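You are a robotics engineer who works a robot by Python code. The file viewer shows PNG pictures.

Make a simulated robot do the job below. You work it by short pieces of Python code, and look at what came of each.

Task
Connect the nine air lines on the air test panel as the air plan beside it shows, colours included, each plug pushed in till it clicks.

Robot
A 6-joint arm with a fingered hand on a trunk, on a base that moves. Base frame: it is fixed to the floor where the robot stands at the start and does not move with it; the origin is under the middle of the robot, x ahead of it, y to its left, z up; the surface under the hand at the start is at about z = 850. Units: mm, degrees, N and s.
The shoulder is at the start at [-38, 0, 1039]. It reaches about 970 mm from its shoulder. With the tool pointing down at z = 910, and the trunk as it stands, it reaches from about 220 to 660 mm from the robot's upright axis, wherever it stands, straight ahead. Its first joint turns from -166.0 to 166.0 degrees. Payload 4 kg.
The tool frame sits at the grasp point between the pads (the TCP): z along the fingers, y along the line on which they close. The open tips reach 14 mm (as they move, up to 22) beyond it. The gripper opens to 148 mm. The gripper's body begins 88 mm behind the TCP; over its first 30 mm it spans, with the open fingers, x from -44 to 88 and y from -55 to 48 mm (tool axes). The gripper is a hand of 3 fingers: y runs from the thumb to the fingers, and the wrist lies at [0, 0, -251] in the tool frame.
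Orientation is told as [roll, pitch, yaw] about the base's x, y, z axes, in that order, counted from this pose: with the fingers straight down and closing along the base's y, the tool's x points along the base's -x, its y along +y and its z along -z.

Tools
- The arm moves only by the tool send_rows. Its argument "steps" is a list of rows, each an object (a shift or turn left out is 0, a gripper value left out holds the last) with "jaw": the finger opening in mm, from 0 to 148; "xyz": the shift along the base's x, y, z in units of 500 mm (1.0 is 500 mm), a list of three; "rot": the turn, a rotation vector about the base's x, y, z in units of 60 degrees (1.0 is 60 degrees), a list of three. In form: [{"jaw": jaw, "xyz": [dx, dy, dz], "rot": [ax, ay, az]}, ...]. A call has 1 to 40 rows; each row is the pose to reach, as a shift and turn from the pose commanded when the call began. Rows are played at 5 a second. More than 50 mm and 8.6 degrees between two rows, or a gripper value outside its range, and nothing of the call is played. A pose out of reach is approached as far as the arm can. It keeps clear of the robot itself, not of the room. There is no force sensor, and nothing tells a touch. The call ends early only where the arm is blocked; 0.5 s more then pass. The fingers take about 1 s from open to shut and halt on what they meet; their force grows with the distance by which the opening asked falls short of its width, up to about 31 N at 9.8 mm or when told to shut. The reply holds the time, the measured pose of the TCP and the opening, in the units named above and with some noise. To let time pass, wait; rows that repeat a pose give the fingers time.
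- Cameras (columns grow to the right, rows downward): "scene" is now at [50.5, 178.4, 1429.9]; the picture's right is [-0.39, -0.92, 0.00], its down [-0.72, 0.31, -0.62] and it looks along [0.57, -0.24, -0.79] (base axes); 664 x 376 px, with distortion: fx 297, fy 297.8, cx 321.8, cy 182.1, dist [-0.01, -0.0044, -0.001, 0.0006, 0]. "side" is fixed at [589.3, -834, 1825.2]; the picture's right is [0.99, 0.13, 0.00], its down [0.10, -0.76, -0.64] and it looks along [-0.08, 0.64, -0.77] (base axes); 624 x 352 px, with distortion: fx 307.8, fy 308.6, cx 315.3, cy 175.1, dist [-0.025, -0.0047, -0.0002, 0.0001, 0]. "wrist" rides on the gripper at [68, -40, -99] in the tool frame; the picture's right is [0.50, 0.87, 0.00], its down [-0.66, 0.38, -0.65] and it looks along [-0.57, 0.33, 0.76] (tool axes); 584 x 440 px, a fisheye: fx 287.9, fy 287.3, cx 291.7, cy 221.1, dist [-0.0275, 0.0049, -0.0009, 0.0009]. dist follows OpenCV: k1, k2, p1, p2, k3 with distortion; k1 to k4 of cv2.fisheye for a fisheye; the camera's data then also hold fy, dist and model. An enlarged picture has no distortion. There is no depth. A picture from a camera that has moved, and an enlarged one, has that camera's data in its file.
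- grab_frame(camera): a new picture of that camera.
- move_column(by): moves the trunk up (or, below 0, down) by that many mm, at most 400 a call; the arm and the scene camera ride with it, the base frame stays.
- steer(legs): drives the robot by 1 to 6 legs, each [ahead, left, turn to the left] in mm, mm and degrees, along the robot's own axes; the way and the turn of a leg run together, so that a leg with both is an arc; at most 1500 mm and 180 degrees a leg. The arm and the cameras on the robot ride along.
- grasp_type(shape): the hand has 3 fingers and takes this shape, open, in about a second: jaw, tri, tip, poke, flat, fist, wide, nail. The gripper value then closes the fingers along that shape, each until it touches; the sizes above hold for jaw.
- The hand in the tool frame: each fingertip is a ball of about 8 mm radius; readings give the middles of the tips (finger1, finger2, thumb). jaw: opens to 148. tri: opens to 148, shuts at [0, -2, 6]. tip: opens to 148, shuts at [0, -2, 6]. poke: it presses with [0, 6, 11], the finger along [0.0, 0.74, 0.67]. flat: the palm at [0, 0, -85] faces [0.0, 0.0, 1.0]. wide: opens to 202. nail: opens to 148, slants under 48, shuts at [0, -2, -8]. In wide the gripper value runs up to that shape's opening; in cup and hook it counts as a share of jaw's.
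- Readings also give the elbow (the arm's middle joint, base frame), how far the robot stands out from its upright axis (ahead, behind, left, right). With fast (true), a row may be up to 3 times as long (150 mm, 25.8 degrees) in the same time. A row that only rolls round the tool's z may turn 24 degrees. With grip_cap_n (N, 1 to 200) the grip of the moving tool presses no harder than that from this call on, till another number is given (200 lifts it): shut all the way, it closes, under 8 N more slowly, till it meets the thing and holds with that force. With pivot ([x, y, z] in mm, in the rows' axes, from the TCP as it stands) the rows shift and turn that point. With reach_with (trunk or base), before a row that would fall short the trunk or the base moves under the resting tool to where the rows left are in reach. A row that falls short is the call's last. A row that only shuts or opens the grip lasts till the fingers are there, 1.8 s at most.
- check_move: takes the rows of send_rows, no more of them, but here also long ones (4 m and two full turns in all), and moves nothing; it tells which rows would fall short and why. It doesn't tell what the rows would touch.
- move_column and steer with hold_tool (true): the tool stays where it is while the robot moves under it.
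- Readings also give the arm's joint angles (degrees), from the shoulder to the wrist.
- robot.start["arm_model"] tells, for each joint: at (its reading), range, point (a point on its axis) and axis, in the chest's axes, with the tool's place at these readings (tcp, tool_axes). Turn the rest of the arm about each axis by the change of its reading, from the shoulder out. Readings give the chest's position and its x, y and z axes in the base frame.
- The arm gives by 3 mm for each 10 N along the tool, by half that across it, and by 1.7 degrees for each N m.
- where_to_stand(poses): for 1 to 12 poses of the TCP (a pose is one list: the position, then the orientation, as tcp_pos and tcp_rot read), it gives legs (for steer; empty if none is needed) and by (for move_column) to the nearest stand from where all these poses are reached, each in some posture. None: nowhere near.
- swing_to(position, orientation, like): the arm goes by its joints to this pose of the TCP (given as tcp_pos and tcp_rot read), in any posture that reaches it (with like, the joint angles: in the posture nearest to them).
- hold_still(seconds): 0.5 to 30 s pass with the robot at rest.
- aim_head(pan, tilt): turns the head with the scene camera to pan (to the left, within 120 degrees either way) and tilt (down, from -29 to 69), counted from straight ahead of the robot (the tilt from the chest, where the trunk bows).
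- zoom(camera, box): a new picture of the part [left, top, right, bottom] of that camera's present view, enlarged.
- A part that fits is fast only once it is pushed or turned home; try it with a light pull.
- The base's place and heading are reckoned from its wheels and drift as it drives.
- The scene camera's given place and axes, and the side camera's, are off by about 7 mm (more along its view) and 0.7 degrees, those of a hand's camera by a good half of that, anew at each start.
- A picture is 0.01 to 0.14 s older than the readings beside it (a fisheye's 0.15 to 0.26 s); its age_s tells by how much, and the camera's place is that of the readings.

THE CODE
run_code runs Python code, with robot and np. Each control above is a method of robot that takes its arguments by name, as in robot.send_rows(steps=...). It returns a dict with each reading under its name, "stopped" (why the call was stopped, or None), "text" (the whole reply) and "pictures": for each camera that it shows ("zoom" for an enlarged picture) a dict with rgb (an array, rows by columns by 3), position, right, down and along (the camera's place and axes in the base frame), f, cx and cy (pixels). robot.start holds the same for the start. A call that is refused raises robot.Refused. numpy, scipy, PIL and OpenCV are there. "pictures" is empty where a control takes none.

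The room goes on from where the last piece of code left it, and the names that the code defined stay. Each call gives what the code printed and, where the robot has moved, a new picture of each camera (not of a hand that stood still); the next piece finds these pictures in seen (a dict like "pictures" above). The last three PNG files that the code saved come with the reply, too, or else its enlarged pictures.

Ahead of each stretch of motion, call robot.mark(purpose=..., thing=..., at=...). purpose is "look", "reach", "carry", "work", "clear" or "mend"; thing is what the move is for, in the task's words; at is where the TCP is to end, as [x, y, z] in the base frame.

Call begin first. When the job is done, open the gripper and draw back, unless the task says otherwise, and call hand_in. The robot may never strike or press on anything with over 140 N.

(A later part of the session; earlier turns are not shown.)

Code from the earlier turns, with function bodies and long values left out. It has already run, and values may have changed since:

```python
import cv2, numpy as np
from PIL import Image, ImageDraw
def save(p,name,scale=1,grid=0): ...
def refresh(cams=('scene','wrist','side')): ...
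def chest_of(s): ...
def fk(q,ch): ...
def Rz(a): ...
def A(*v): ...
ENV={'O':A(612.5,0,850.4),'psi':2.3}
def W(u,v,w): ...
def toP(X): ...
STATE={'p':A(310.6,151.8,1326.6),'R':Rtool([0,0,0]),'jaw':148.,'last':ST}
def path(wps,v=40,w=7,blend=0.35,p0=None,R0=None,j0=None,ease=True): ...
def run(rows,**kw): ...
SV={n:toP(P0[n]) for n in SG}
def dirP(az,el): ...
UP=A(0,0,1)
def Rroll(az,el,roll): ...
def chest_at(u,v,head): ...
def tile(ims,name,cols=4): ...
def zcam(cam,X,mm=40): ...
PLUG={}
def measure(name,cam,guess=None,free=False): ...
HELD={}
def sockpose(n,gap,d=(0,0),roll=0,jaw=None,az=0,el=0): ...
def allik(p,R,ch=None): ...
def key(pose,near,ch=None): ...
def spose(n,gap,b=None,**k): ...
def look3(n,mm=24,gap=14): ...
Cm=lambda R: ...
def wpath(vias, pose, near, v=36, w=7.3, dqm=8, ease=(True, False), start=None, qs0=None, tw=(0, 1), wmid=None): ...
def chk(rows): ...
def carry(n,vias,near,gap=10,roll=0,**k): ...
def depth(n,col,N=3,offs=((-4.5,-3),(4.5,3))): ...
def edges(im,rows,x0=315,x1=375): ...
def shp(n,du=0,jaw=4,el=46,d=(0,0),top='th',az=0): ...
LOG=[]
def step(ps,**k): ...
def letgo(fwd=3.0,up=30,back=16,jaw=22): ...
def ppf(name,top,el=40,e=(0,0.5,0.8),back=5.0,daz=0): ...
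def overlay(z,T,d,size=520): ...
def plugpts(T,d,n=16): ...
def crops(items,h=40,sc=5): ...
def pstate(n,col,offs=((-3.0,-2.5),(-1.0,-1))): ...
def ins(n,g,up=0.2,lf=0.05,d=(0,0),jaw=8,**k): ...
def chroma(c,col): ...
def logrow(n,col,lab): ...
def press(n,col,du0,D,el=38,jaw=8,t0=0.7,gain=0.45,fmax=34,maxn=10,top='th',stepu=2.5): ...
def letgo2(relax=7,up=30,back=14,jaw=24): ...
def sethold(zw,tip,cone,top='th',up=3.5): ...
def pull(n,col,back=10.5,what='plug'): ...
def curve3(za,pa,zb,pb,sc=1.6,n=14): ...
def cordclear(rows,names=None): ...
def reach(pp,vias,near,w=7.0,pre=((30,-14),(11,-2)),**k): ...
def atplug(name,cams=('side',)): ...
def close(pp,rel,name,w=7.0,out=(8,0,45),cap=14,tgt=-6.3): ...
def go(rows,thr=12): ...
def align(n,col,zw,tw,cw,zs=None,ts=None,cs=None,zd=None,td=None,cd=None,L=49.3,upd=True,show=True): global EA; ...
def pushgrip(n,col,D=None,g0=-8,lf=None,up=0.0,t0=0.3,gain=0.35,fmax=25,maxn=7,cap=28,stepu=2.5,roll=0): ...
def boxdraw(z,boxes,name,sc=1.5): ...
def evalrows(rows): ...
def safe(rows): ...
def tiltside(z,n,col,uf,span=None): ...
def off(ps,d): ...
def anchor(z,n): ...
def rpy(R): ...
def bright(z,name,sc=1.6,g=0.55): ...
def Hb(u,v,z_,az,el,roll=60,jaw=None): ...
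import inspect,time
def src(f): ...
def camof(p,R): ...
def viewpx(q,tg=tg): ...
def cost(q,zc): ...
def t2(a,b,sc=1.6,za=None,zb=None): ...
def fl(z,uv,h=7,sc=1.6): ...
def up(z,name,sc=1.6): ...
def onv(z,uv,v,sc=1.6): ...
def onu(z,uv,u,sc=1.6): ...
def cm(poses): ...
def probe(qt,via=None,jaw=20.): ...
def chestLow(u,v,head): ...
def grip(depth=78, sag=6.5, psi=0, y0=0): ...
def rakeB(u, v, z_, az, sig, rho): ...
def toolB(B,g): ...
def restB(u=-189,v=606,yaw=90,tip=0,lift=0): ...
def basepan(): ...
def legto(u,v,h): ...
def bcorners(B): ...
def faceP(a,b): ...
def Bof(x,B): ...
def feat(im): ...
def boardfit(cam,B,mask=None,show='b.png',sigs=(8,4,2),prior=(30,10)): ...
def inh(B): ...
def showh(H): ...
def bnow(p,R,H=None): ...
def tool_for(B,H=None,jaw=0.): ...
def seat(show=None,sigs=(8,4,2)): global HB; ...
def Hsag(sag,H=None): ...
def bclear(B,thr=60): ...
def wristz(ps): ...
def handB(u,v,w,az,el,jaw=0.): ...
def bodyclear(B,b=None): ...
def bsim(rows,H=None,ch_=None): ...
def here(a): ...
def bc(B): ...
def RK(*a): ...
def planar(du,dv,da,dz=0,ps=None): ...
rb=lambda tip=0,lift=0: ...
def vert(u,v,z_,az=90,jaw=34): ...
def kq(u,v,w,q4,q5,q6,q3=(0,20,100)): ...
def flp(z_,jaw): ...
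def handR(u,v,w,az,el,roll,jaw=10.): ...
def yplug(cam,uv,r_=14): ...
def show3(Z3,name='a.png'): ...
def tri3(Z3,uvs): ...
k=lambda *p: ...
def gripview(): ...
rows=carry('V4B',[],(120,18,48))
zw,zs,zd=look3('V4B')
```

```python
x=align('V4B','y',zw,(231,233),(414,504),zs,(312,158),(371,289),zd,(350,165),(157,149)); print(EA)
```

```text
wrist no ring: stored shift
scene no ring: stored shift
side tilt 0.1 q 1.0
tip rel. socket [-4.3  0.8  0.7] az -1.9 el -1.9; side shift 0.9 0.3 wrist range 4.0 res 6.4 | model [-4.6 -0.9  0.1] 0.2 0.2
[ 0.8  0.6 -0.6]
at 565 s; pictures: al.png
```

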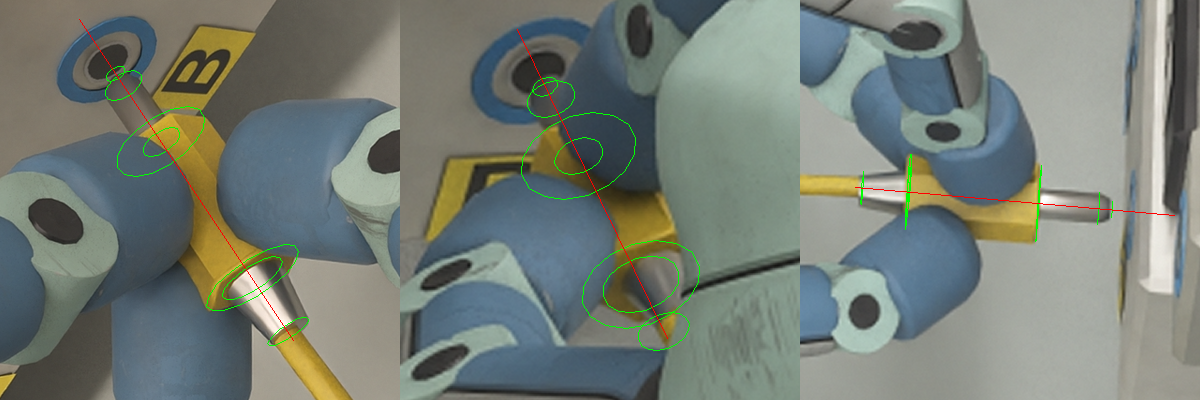

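```python
HELD['ax']=STATE['R'].T@dirP(0,0)
x=align('V4B','y',zw,(231,233),(414,504),zs,(312,158),None,zd,(350,165),(157,149))
```

```text
wrist no ring: stored shift
scene no ring: stored shift
side tilt -0.4 q 1.0
tip rel. socket [-5.3  0.7  1. ] az -0.1 el 0.1; side shift 1.0 -0.2 wrist range 3.6 res 2.0 | model [-4.9 -0.   0.8] 0.2 0.2
at 565 s; pictures: al.png
```

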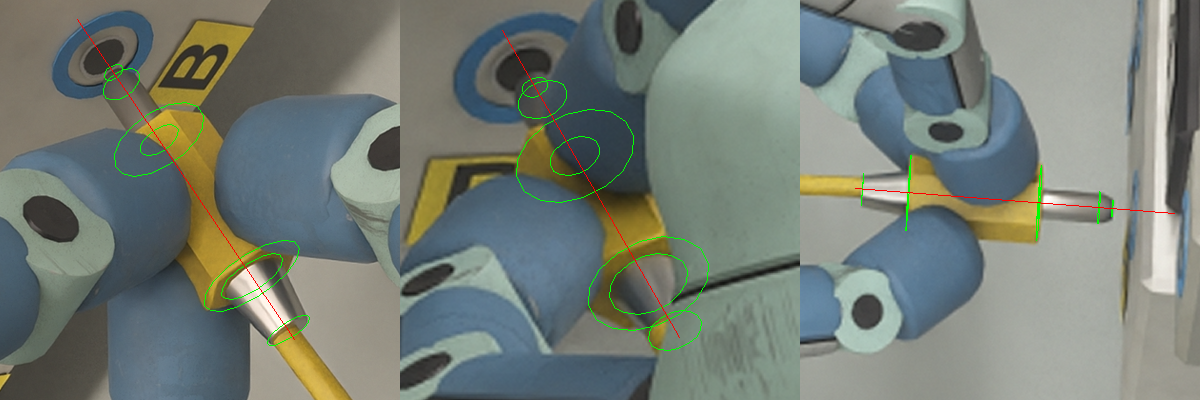

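```python
ET=A(0.6,0.3,0.0); LF=0.02
r=run(path([sockpose('V4B',1.5,(0,-0.2),jaw=8),sockpose('V4B',-8,(0,-0.2),jaw=8)],v=3.5,blend=0.2)); z=logrow('V4B','y',-8); save(z,'a.png',1.5); refresh(('wrist',)); save(zcam('wrist',W(*(SV['V4B']-A(14,0,0))),32),'b.png')
```

```text
t 566.8 stopped None tcp [603.9, -254.3, 932.7] [-55.4, 0.2, 93.9] err [-1.5 -0.6  0.7] [-0.3  0.3  0.1] open 17.2
    -8 cmd [-27.2   1.2   7.2] err [-1.5 -0.5  0.7] hex  -7.83 ( 0.0) rear-up  -0.1 deg (edge -6.4 q 1.0) [ 6.6  4.7 -9.2]
at 567 s; pictures: scene, wrist, side, a.png, b.png
```

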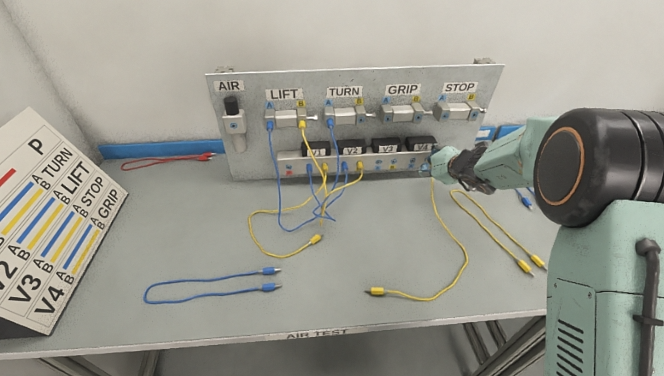

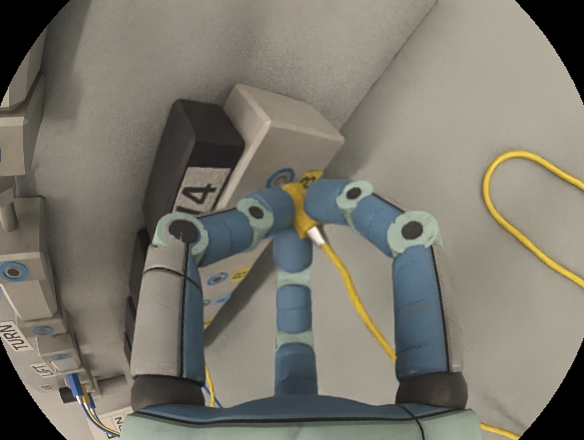

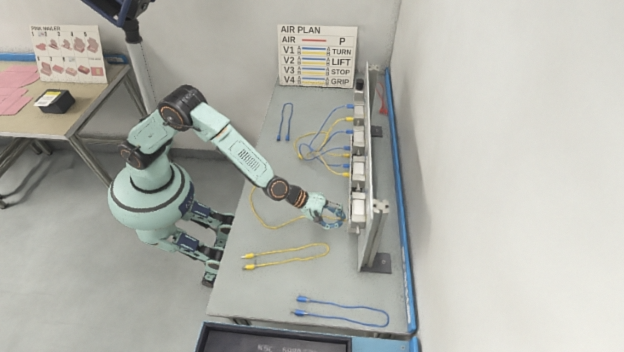

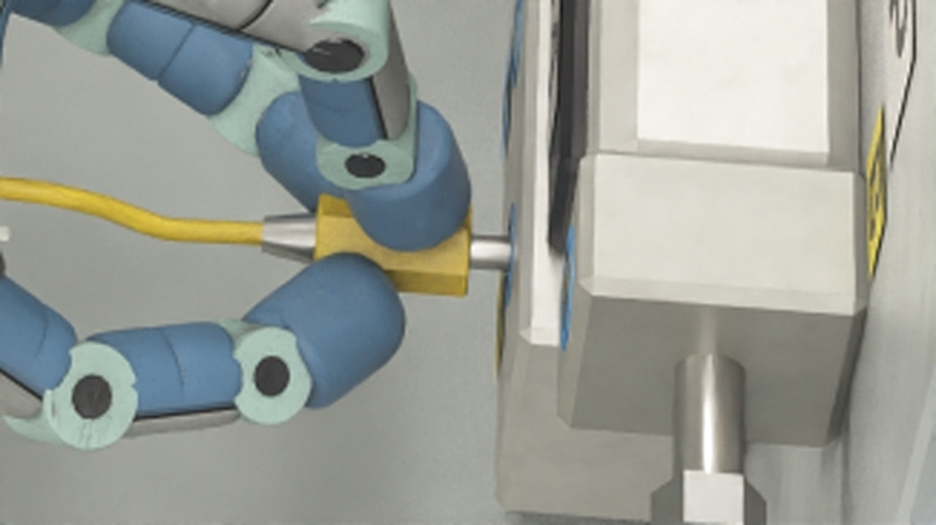

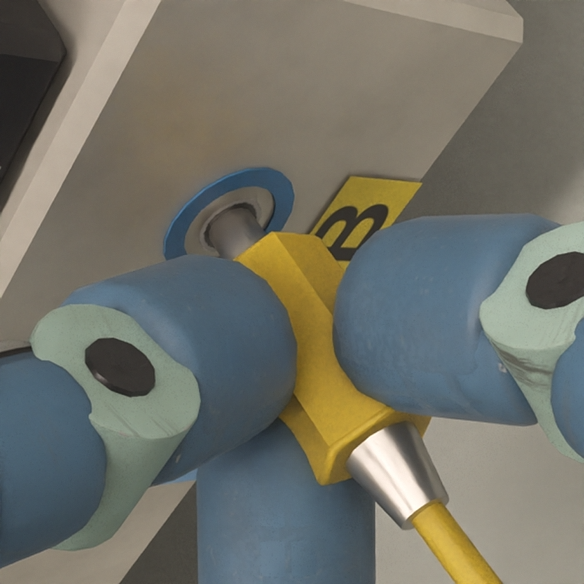

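```python
def goodheld(n,uf,back=37.6,up=9.0,el=42.5,dv=0.5):
    R=Rroll(0,el,60); HELD.update(ax=R.T@dirP(0,0),tip=R.T@(Rz(ENV['psi'])@A(back,-dv,-up)),top='th')
goodheld('V4B',-7.8); g0=-(14.5-7.8)
p0,R0_=STATE['p'],STATE['R']; ps=sockpose('V4B',g0+0.3,jaw=25)
rows=[(p0-dirP(0,0)*1.5,R0_,16.),(p0-dirP(0,0)*2,R0_,25.)]+path([ps],v=4,w=4,p0=p0-dirP(0,0)*2,j0=25,ease=False); safe(rows)
r=run(rows,grip_cap_n=8); z=logrow('V4B','y','open'); save(z,'a.png',1.5); refresh(('wrist',)); save(zcam('wrist',W(*(SV['V4B']-A(14,0,0))),32),'b.png')
```

```text
t 568.7 stopped None tcp [600.0, -255.1, 933.8] [-47.4, -0.2, 94.0] err [-1.4 -0.4  0. ] [0.2 0.1 0.4] open 24.4
  open cmd [-31.2   0.5   9. ] err [-1.4 -0.3  0. ] hex  -7.80 (-0.1) rear-up  -0.3 deg (edge -6.6 q 1.0) [  9.8  10.2 -19.5]
at 569 s; pictures: scene, wrist, side, a.png, b.png
```

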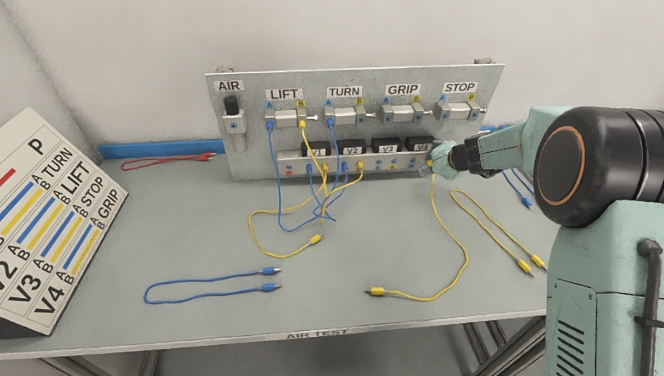

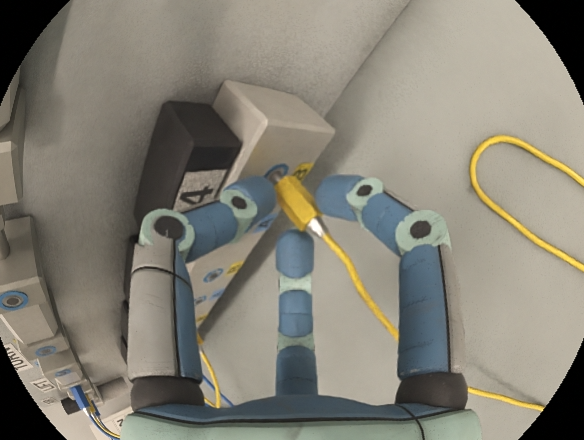

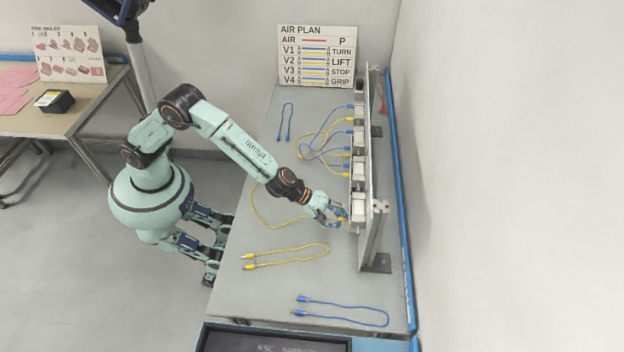

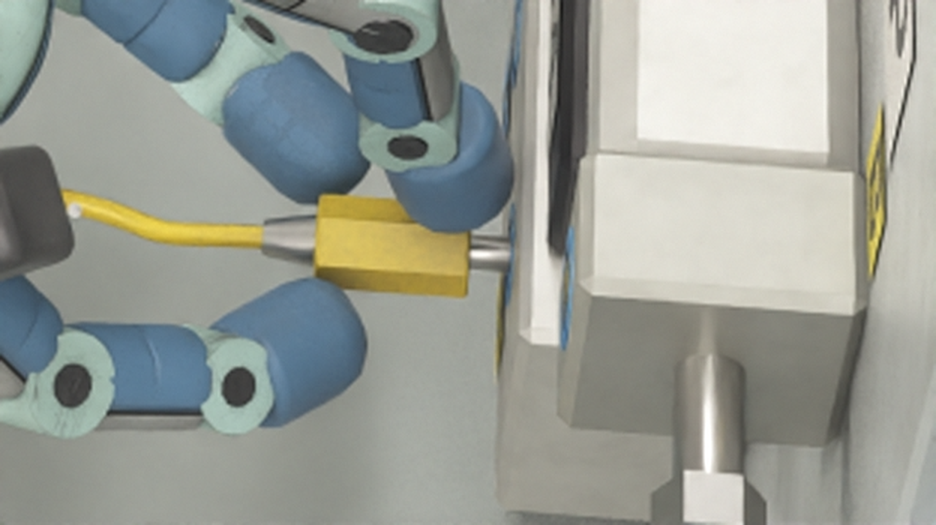

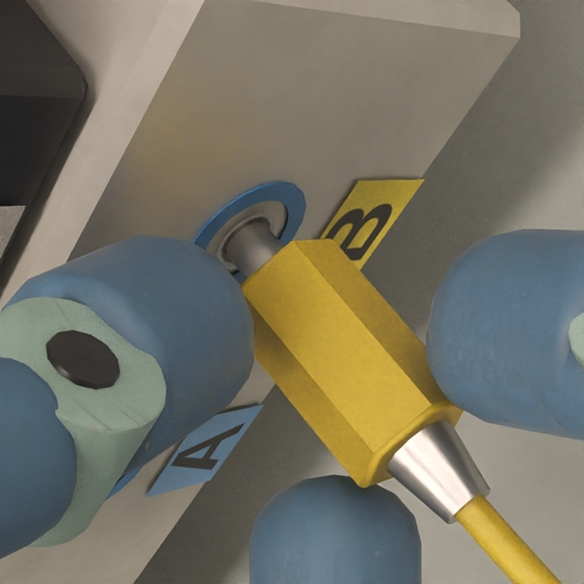

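```python
def pushloop(n,col,g,D=(0,0),lf=None,up=0.0,t0=0.3,gain=0.35,fmax=25,maxn=7,cap=28,stepu=2.5,e0=None,roll=0):
    lf=LF if lf is None else lf; e0=ET[0] if e0 is None else e0; c0=LOG[-1][1][0]-LOG[-1][3]; dw=0; F=0
    for i in range(maxn):
        _,cp,tp,uf,t,_,q=LOG[-1]
        if q>0.5: dw-=gain*np.clip(t-t0,-4,4)
        if F<fmax: g-=stepu
        Fx=min(F+9,fmax+3)
        step(sockpose(n,g,(D[0]+lf*Fx,D[1]+up*Fx+dw),jaw=2,roll=roll),grip_cap_n=cap); logrow(n,col,round(g,1)); _,cp,tp,uf,t,_,q=LOG[-1]; F=-((tp-cp)[0]-e0)/0.2
        if uf>-1.45 and F>14: return True
        if (cp[0]-uf-c0)>12: break
    return False
r=run([sockpose('V4B',g0-0.5,jaw=18),sockpose('V4B',g0-1.2,jaw=12),sockpose('V4B',g0-1.2,jaw=8)],grip_cap_n=12); logrow('V4B','y','shut')
ok=pushloop('V4B','y',g0-1.2,e0=-0.8); print(ok); tile([Image.fromarray(l[5]).crop((130,60,430,290)) for l in LOG[-8:]],'a.png',4)
```

```text
t 570.7 stopped None tcp [601.3, -254.5, 934.8] [-47.4, -0.1, 94.0] err [-1.6  0.1  1. ] [0.1 0.1 0.4] open 17.1
  shut cmd [-29.7   0.5   9. ] err [-1.6  0.2  1. ] hex  -7.46 ( 0.3) rear-up   1.5 deg (edge -6.2 q 1.0) [  5.3   4.9 -10.5]
 -10.4 cmd [-27.2   0.7   8.6] err [-2.2  0.6  2.8] hex  -7.46 ( 0.4) rear-up   3.2 deg (edge -6.0 q 1.0) [ 4.9  4.8 -6.9]
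 -12.9 cmd [-24.7   0.8   7.6] err [-4.   0.7  3.1] hex  -7.25 ( 0.4) rear-up   3.0 deg (edge -6.0 q 1.0) [ 6.1  4.8 -6.9]
 -15.4 cmd [-22.2   1.    6.6] err [-4.6  0.8  5. ] hex  -6.14 ( 0.4) rear-up   2.8 deg (edge -6.1 q 1.0) [ 6.1  5.7 -6.5]
 -17.9 cmd [-19.7   1.1   5.8] err [-3.  -0.7  4.2] hex  -1.54 ( 0.2) rear-up   1.6 deg (edge -6.3 q 1.0) [ 6.2  5.7 -7. ]
 -20.4 cmd [-17.2   0.9   5.3] err [-4.6  0.6  4.7] hex  -1.19 ( 0.2) rear-up   0.4 deg (edge -6.4 q 1.0) [ 6.2  5.7 -5.6]
True
at 574 s; pictures: scene, wrist, side, a.png
```

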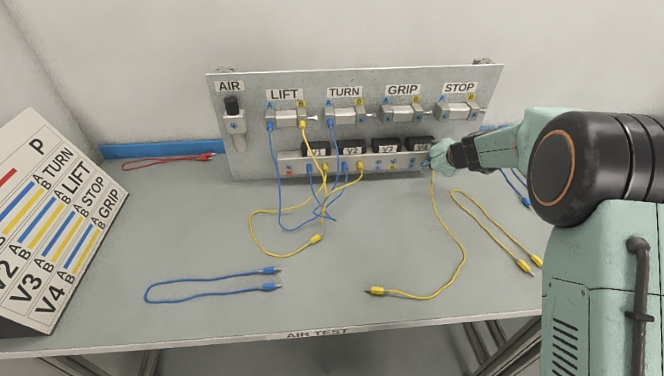

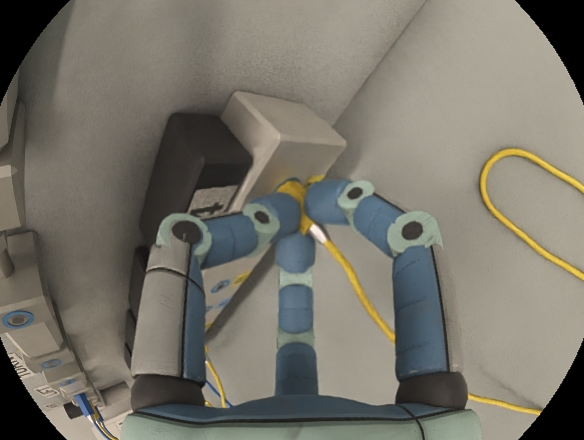

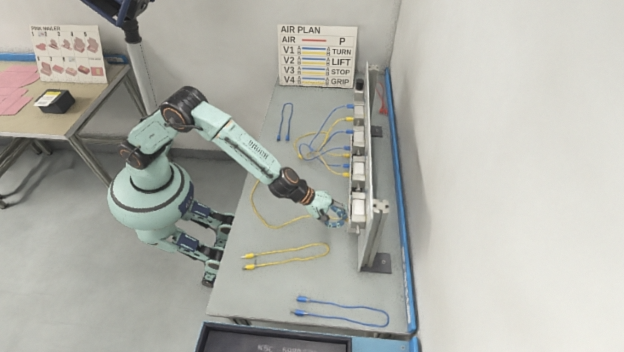

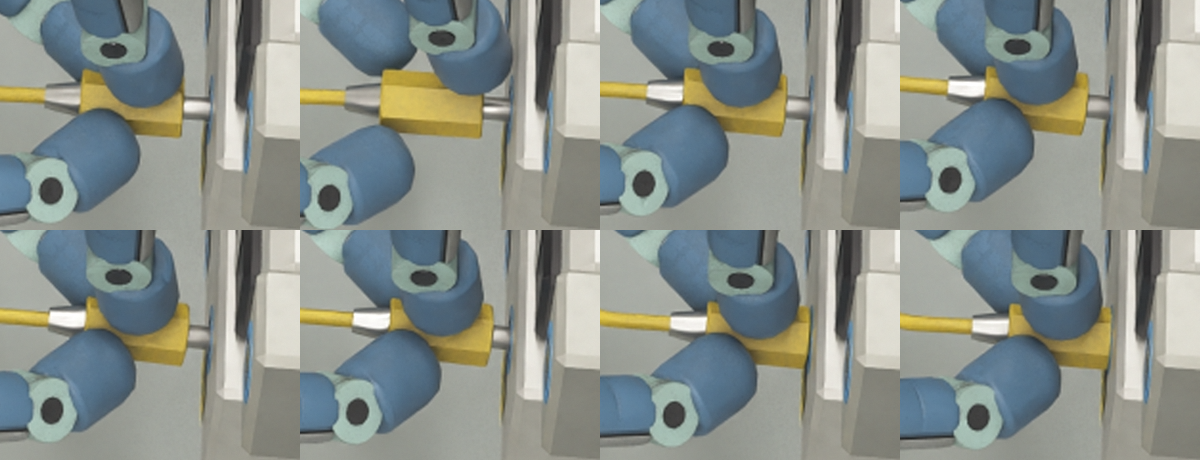

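```python
def pull2(n,col,what,back=3.5):
    _,cp,tp,uf,t,_,q=LOG[-1]; tgt=W(*(SV[n]+A(tp[0]-back,0.5*(tp[1]+0.4),min(tp[2]-0.7,10.0))))
    robot.mark(purpose='work',thing='light pull on '+what,at=tgt.tolist())
    run(path([(tgt,STATE['R'],8.)],v=5,ease=False),grip_cap_n=14); return logrow(n,col,'pull')
z=pull2('V4B','y','yellow plug in V4 B'); save(z,'a.png',1.3)
```

```text
t 574.4 stopped None tcp [608.9, -253.4, 935.0] [-47.5, -0.1, 94.0] err [1.7 0.5 0.9] [0.1 0.  0.4] open 17.7
  pull cmd [-25.3   0.9   9.3] err [1.7 0.4 0.9] hex  -1.22 ( 0.2) rear-up   0.8 deg (edge -6.4 q 1.0) [ 4.5  5.2 -9. ]
at 574 s; pictures: scene, wrist, side, a.png
```

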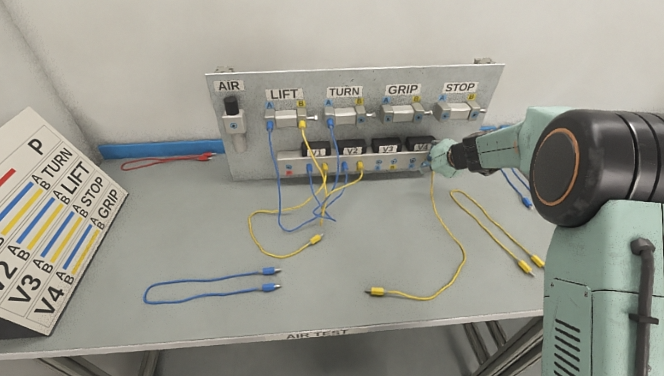

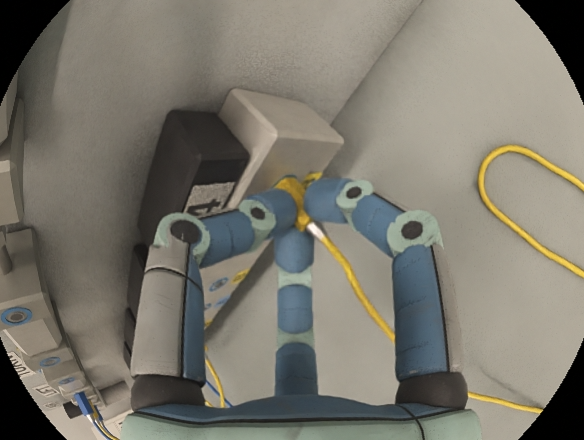

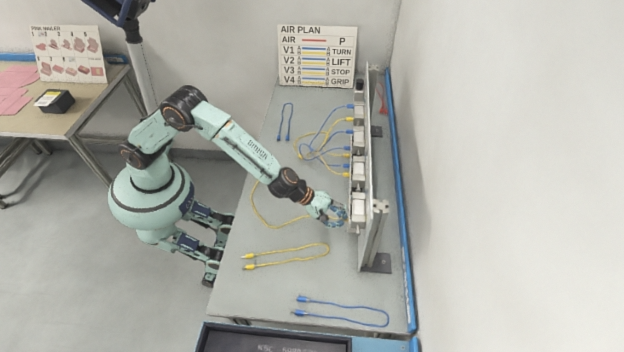

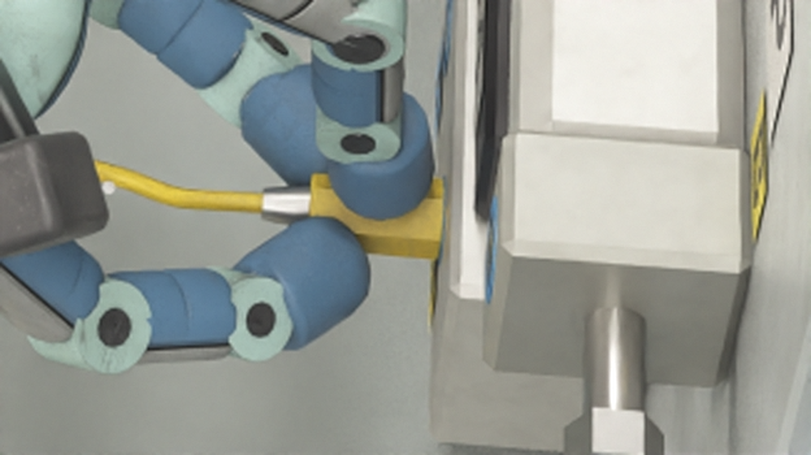

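```python
def letgo3(up=36,back=24):
    p,R=STATE['p'],STATE['R']; d=dirP(0,0)
    rows=[(p+d*0.8,R,15.),(p-d*4+UP*2,R,21.)]
    return rows+path([(p-d*back+UP*up,R,26)],v=16,p0=rows[-1][0],j0=21,ease=False)
rows=letgo3(); safe(rows); robot.mark(purpose='clear',thing='yellow plug in V4 B',at=rows[-1][0].tolist()); run(rows,grip_cap_n=8); refresh()
print(pstate('V4B','y')[0],STATE['last']['joint angles'])
ims=[measure('Y1b','scene'),measure('B1a','scene'),measure('B1b','scene')]; tile(ims,'m.png',3)
c2=chest_at(-620,50,0)
for nm in('Y1b','B1a'):
    pp=ppf(nm,'th',42,back=9.5); print(nm,[q.round() for q in allik(*pp(7)[:2],c2)])
for n in('TB','V3A'): print(n,[q.round() for q in allik(*spose(n,10)[:2],c2)])
za=zcam('scene',W(-150,60,80),170); zb=zcam('side',W(-150,60,80),170); save(za,'a.png',1.6); save(zb,'b.png',1.6)
```

```text
t 576.0 stopped None tcp [584.2, -254.4, 971.9] [-47.4, -0.1, 93.9] err [0.9 1.  1.8] [0.1 0.1 0.3] open 25.6
-1.2754951453730503 [18.0, 26.5, 0.0, 90.1, 66.9, 16.9, 104.1]
Y1b scene [-207.7   73.9  -53.6] fit 0.87
B1a scene [-285.3  183.4  -86.8] fit 0.91
B1b scene [-325.2  181.2  -86.6] fit 0.94
Y1b [array([-28.,  20., 129., -81.,  53., -28.]), array([-28.,  20., 129.,  99., -53., 152.])]
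B1a [array([-42.,  31., 108., -43.,  76., -22.]), array([-42.,  31., 108., 137., -76., 158.])]
TB [array([  16.,    4.,  108., -128.,  -18.,  -60.]), array([ 16.,   4., 108.,  52.,  18., 120.])]
V3A [array([  23.,   19.,  112.,  -70.,  -21., -124.]), array([ 23.,  19., 112., 110.,  21.,  56.])]
at 576 s; pictures: scene, wrist, side, m.png, a.png, b.png
```

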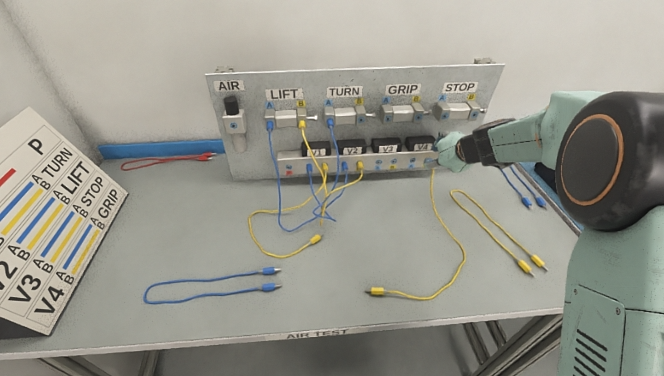

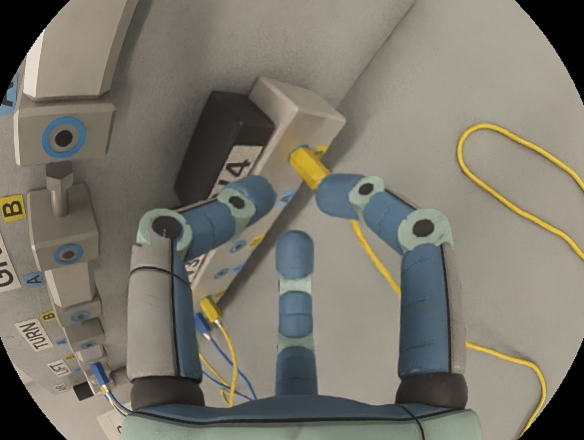

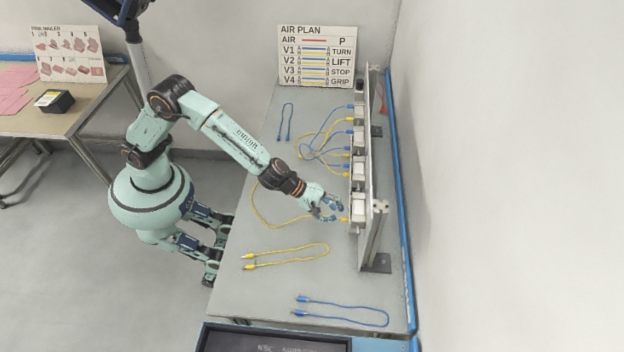

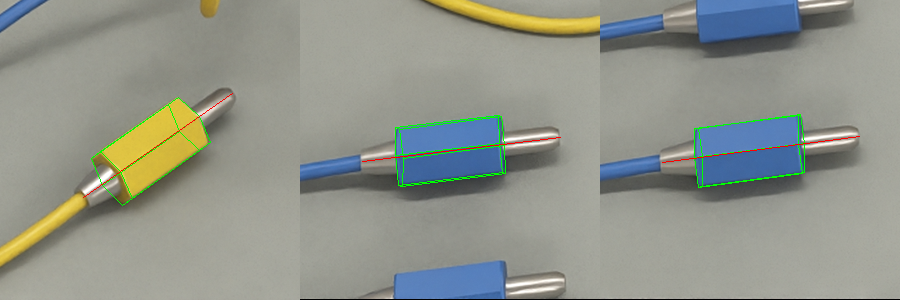

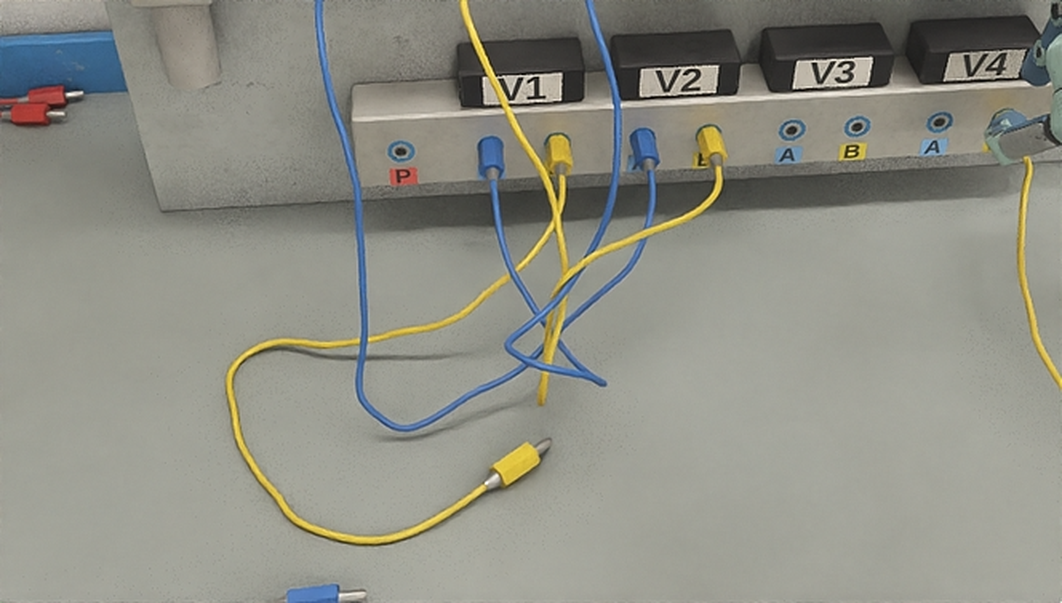

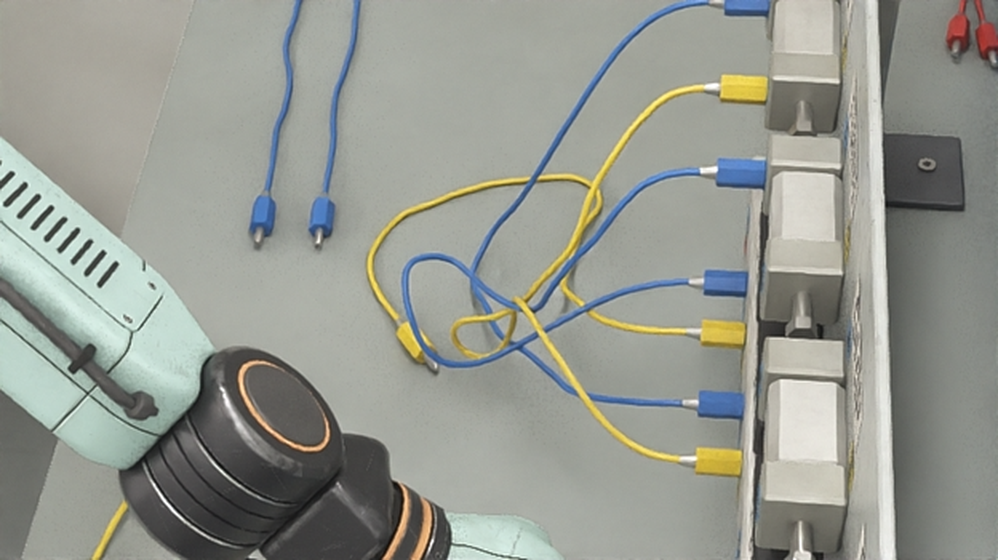

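```python
STC2=(-620,50,0); c2=chest_at(*STC2); ch=chest_of(STATE['last']); pp=ppf('Y1b','th',42,back=9.5)
qP=key(pp(7+62,fwd=-140),(99,-53,152),c2)[0]; pP,RP=fk(qP,ch)[:2]; print(toP(pP),qP.round())
rows,qs=wpath([(-230,-215,140)],(pP,RP,28),(99,-53,152),v=42,w=8,ease=(False,True)); chk(rows); cordclear(rows); print(qs[::4].round())
```

```text
[-399.1   36.6   80.2] [-51.  15. 127. 119. -68. 149.]
14 rows; ik err 0.0 max dq 8 limit margin 10 min|q5| 0 q [-50.9  14.6 127.1 118.9 -67.5 148.7] []
every row is in reach
cords {'B2': (134, 'finger', 11), 'B3': (202, 'finger', 0), 'Y2': (127, 'finger', 11)}
[[ 17.  22.  98.  71.  12. 105.]
 [  6.   2. 125.  87. -14. 119.]
 [-21.  -4. 137. 103. -42. 135.]
 [-48.  11. 130. 117. -65. 147.]]
at 576 s; pictures: scene, wrist, side
```

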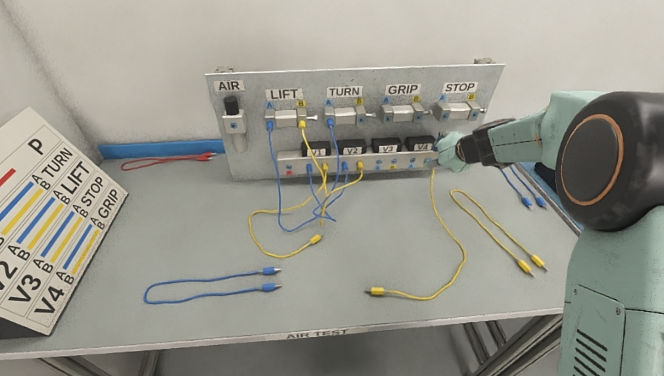

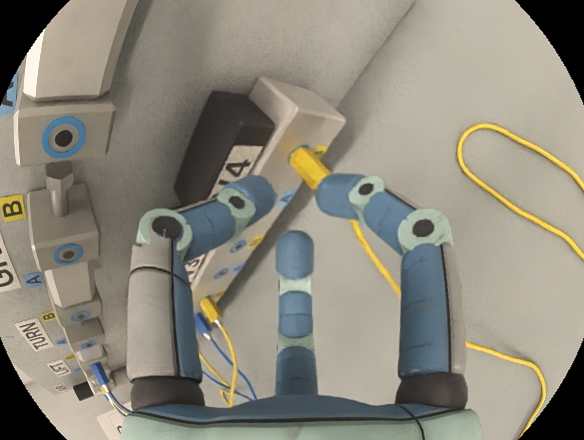

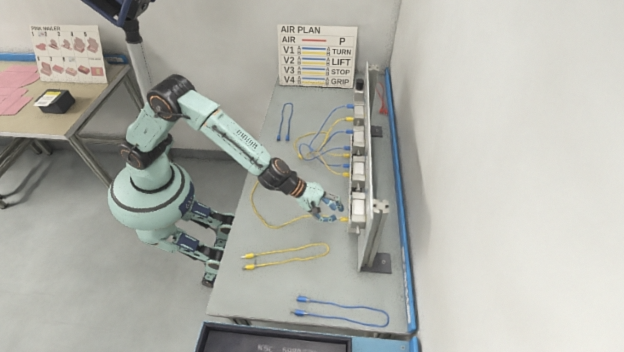

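```python
print([q.round() for q in allik(*pp(7)[:2])])
rows,qs=wpath([(-235,-200,135),(-345,20,110),(-322,165,75)],pp(7+26,fwd=-85),(115,-65,160),v=42,w=8,ease=(False,False),tw=(0,0.85))
rows+=path([pp(7+11,fwd=-40),pp(7+5,fwd=-10),pp(7)+(7,)],v=16,p0=rows[-1][0],R0=rows[-1][1],j0=rows[-1][2],ease=False); chk(rows); cordclear(rows); print(qs[::4].round())
```

```text
[array([-38.,  38.,  93., -64.,  64., -47.]), array([-38.,  37.,  93., 116., -64., 133.])]
24 rows; ik err 0.0 max dq 8 limit margin 10 min|q5| 0 q [-37.6  37.5  92.9 115.7 -64.5 133.2] [(-2, 'tip-table', 23), (3, 'finger-table', 23)]
every row is in reach
cords {'B2': (-10, 'finger', 23), 'B3': (23, 'finger', 23), 'Y2': (-3, 'tip', 21)}
[[ 17.  21.  98.  71.  12. 105.]
 [  4.   1. 127.  86. -14. 114.]
 [-25.  -4. 137. 101. -39. 123.]
 [-49.  15. 118. 115. -62. 131.]
 [-47.  37.  91. 121. -72. 134.]]
at 576 s; pictures: scene, wrist, side
```

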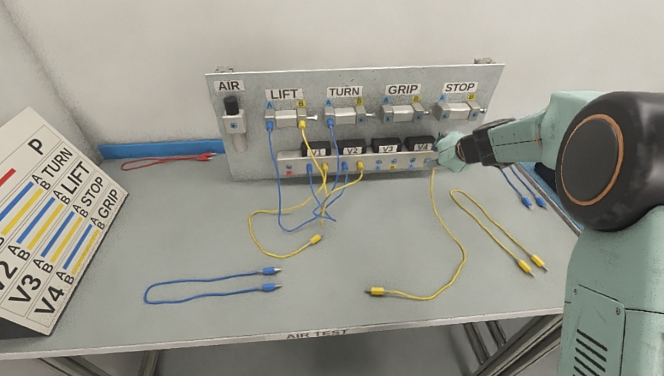

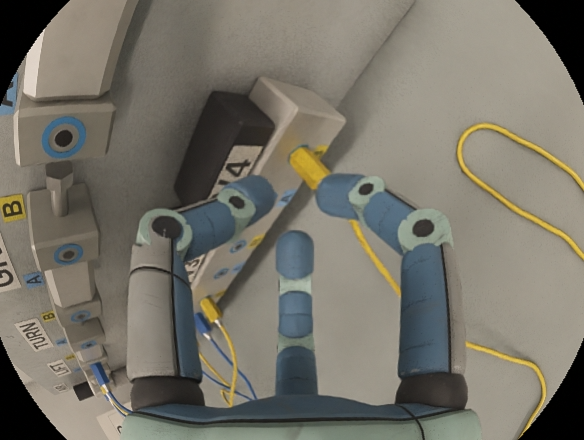

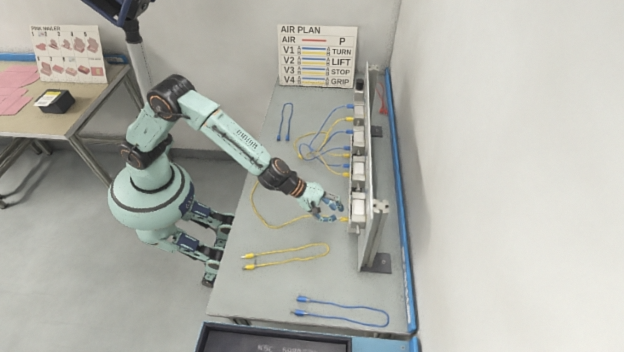

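```python
safe(rows); robot.mark(purpose='reach',thing='yellow air line from V1 B, free plug',at=rows[-1][0].tolist())
run(rows,grip_cap_n=8); time.sleep(0.3); rel=atplug('Y1b'); X=W(*PLUG['Y1b'][:2],7); save(zcam('side',X+A(0,0,20),70),'a.png',1.4); save(zcam('wrist',X,45),'b.png')
```

```text
t 581.3 stopped None tcp [399.0, 81.1, 872.0] [-48.0, 0.1, 40.1] err [-0.2  0.2  1.8] [-0.1  0.1  0. ] open 28.1
Y1b wrist [-207.7   74.3  -53.8] fit 0.87
tips mid [-9.5 -0.7  7.8] wrist fit [-0.4  0.2] -> tips rel. plug [-9.1 -0.9] daz -0.2
at 581 s; pictures: scene, wrist, side, m.png, a.png, b.png
```

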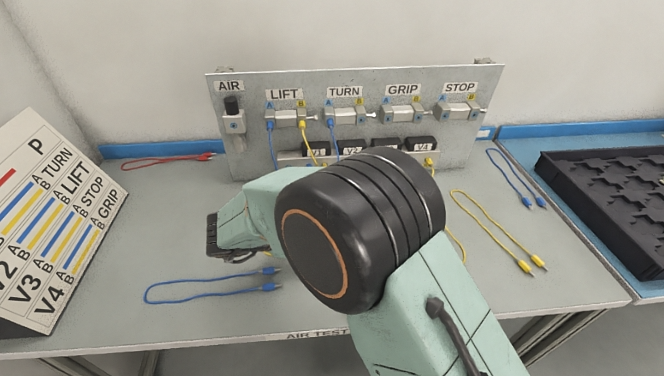

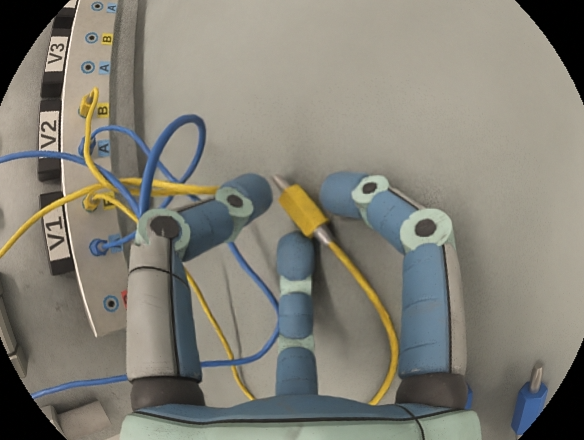

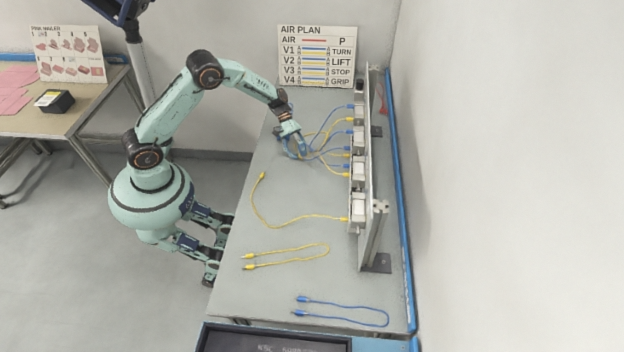

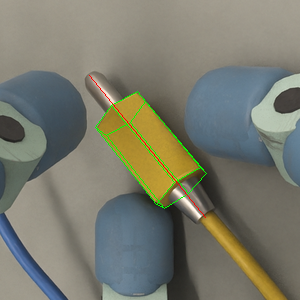

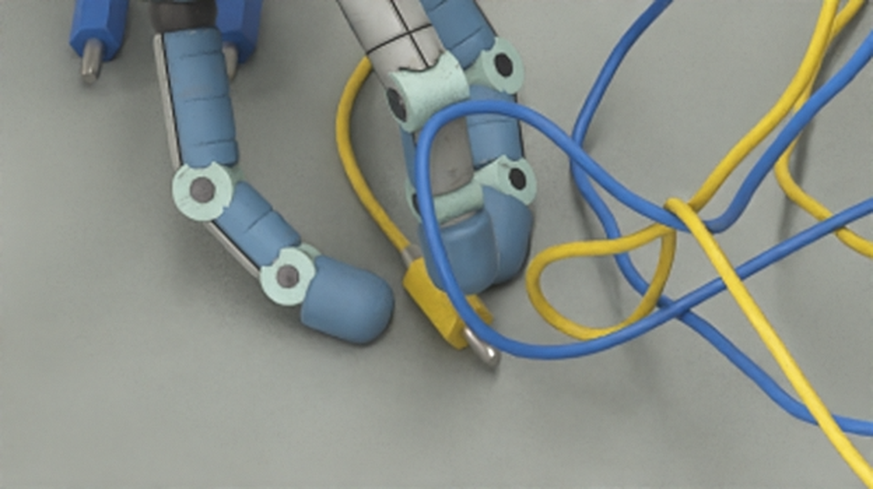

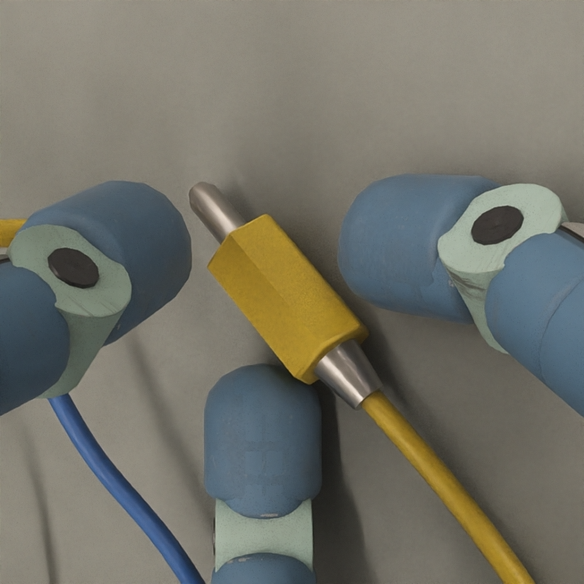

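```python
robot.mark(purpose='carry',thing='yellow air line from V1 B to TURN B',at=spose('TB',10)[0].tolist())
zw=close(pp,rel,'Y1b',w=5.6,out=(-18,-42,20),tgt=-8.0); zw=gripview()
```

```text
t 587.5 stopped None tcp [399.0, 82.9, 866.1] [-48.0, 0.0, 40.1] err [-0.1  0.7 -0.3] [ 0. -0.  0.] open 20.1
[[12.7, 3.9, 3.8], [-13.0, 5.2, 2.9], [0.8, -10.5, 3.0]]
t 589.0 stopped None tcp [355.1, 67.7, 886.0] [-48.0, 0.0, 40.1] err [-0.3 -1.2 -0.4] [ 0. -0.  0.] open 16.1
[[10.3, 1.8, 2.5], [-9.9, 1.7, 3.2], [-0.1, -6.4, 0.9]]
at 589 s; pictures: scene, wrist, side, a.png, b.png
```

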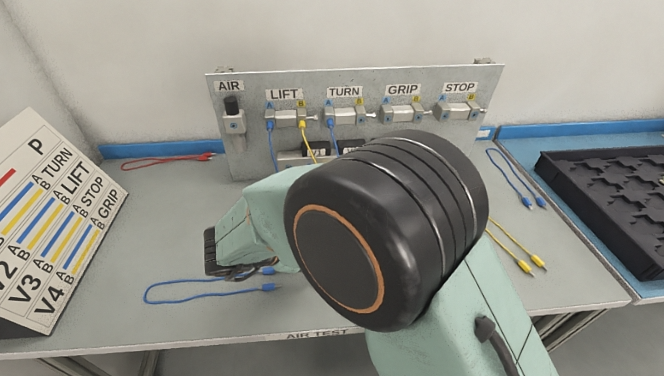

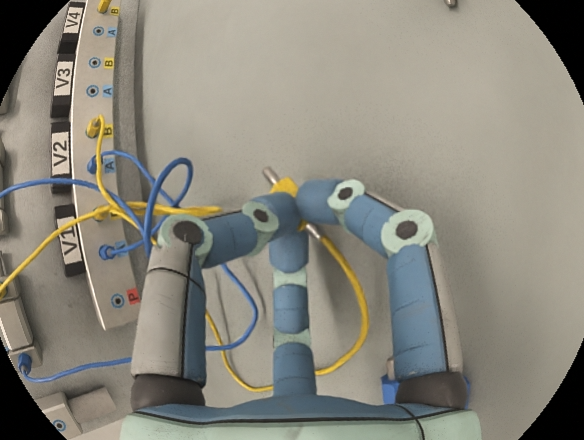

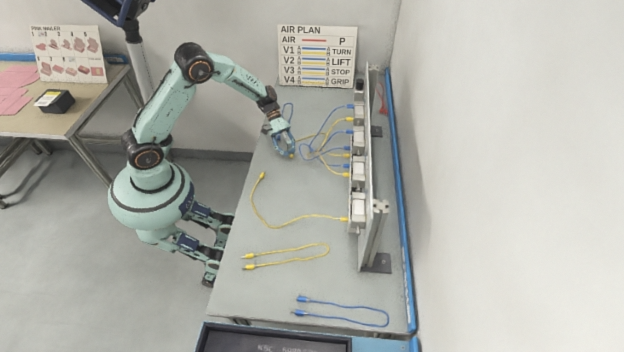

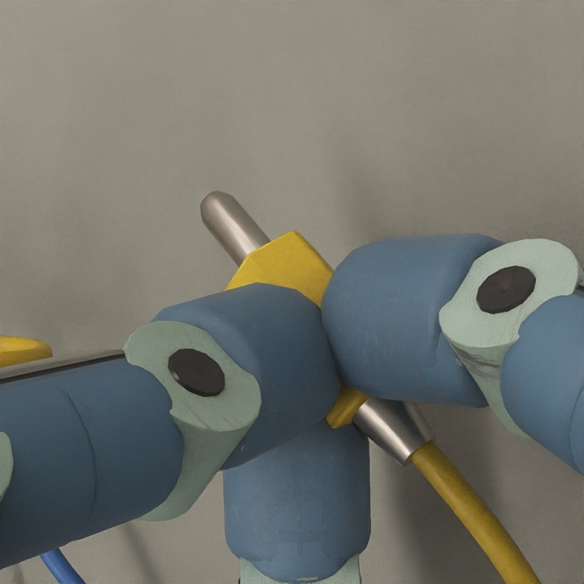

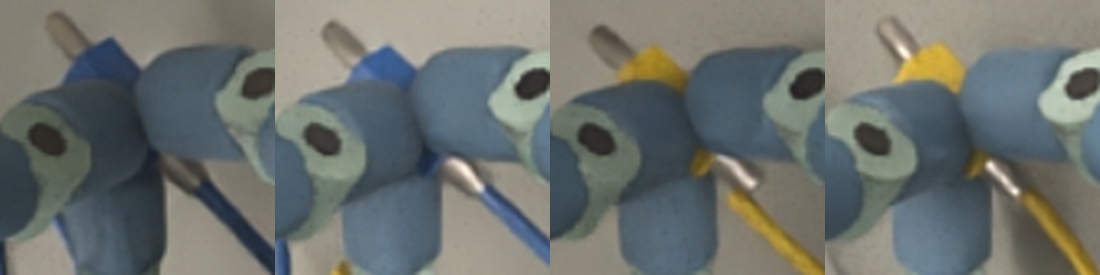

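```python
sethold(zw,(211,197),(421,453),up=2.0); BIAS=A(0,0.3,0.5); print([q.round() for q in allik(*spose('TB',10)[:2])])
rows=carry('TB',[(-285,-25,45),(-255,-115,80),(-165,-105,185)],(20,22,150),tw=(0.1,0.9)); print(); cordclear(rows); print(evalrows(rows))
```

```text
tip [ -0.3 -18.9  33.2] cone [ 0.1 14.4 -4.4] pitch above tool z 41.6 yaw -0.5
{'tip': array([ -0.3, -19.8,  32.4]), 'ax': array([-0. , -0.7,  0.7]), 'top': 'th'}
[array([  -5.,   17.,   87.,  -15.,   20., -163.])]
21 rows; ik err 3.2 max dq 8 limit margin 0 min|q5| 18 q [ -5.3  16.7  87.5 164.  -19.7  17.5] [(18, 'tip-table', 0), (23, 'finger-table', 0)]
every row is in reach
[[-39.  30. 105. 115. -65. 138.]
 [-10.  10. 111. 141. -39.  73.]
 [ -6.  12.  94. 162. -18.  20.]]
[-243.   24.   28.] [-261.  -30.   31.] [-264.  -76.   35.] [-249. -126.   48.] [-224. -138.   69.] [-191. -131.  108.] [-152. -120.  151.] [-114. -107.  182.] [-70. -81. 208.] [-26. -62. 215.] [-10. -62. 213.] 
cords {'B2': (21, 'finger', 0), 'B3': (84, 'finger', 0), 'Y2': (13, 'finger', 0)}
(np.float64(5.6), 25, 13, 0)
at 589 s; pictures: scene, wrist, side
```

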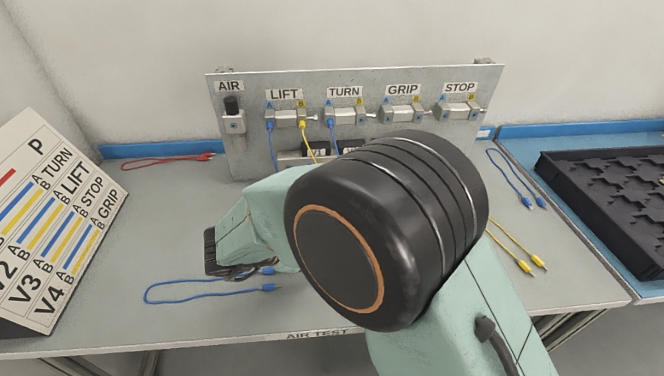

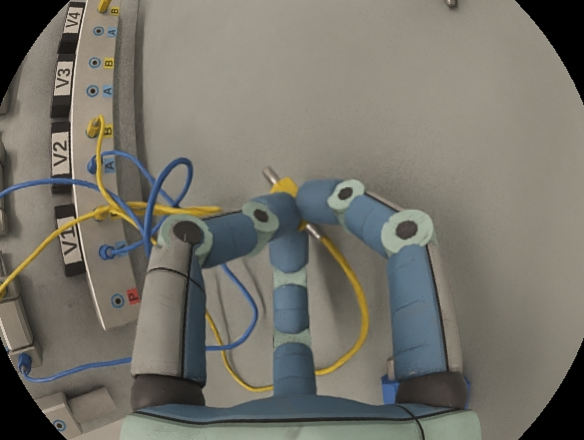

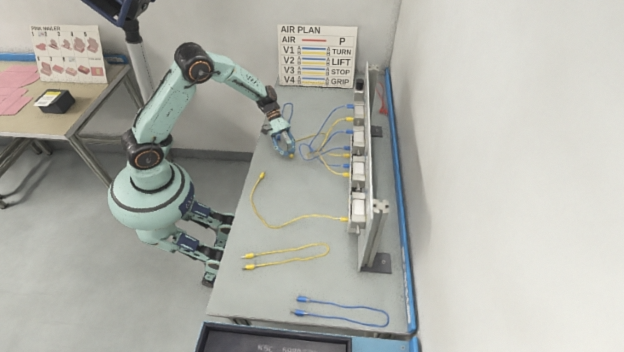

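```python
for roll in(-16,-12,-8,8,12,16): ps=spose('TB',10,roll=roll); print(roll,toP(ps[0]-ps[1][:,2]*251).round(),[q.round()[3:] for q in allik(*ps[:2])],[q.round()[3:] for q in allik(*sockpose('TB',-22,roll=roll)[:2])])
```

```text
-16 [-229.  -10.  386.] [array([ -50.,   28., -139.]), array([130., -28.,  41.])] [array([ -45.,   30., -145.]), array([135., -30.,  35.])]
-12 [-229.  -22.  389.] [array([ -43.,   25., -143.]), array([137., -25.,  37.])] [array([ -38.,   28., -149.]), array([142., -28.,  31.])]
-8 [-229.  -34.  392.] [array([ -35.,   23., -148.]), array([145., -23.,  32.])] [array([ -31.,   26., -154.]), array([149., -26.,  26.])]
8 [-229.  -85.  392.] [] []
12 [-229.  -97.  390.] [array([-158.,  -19.,  -11.]), array([ 21.,  19., 169.])] [array([-161.,  -22.,   -8.]), array([ 19.,  22., 172.])]
16 [-229. -109.  388.] [array([-147.,  -20.,  -20.]), array([ 33.,  20., 160.])] [array([-151.,  -23.,  -15.]), array([ 29.,  23., 165.])]
at 589 s; pictures: none, as the robot has not moved
```

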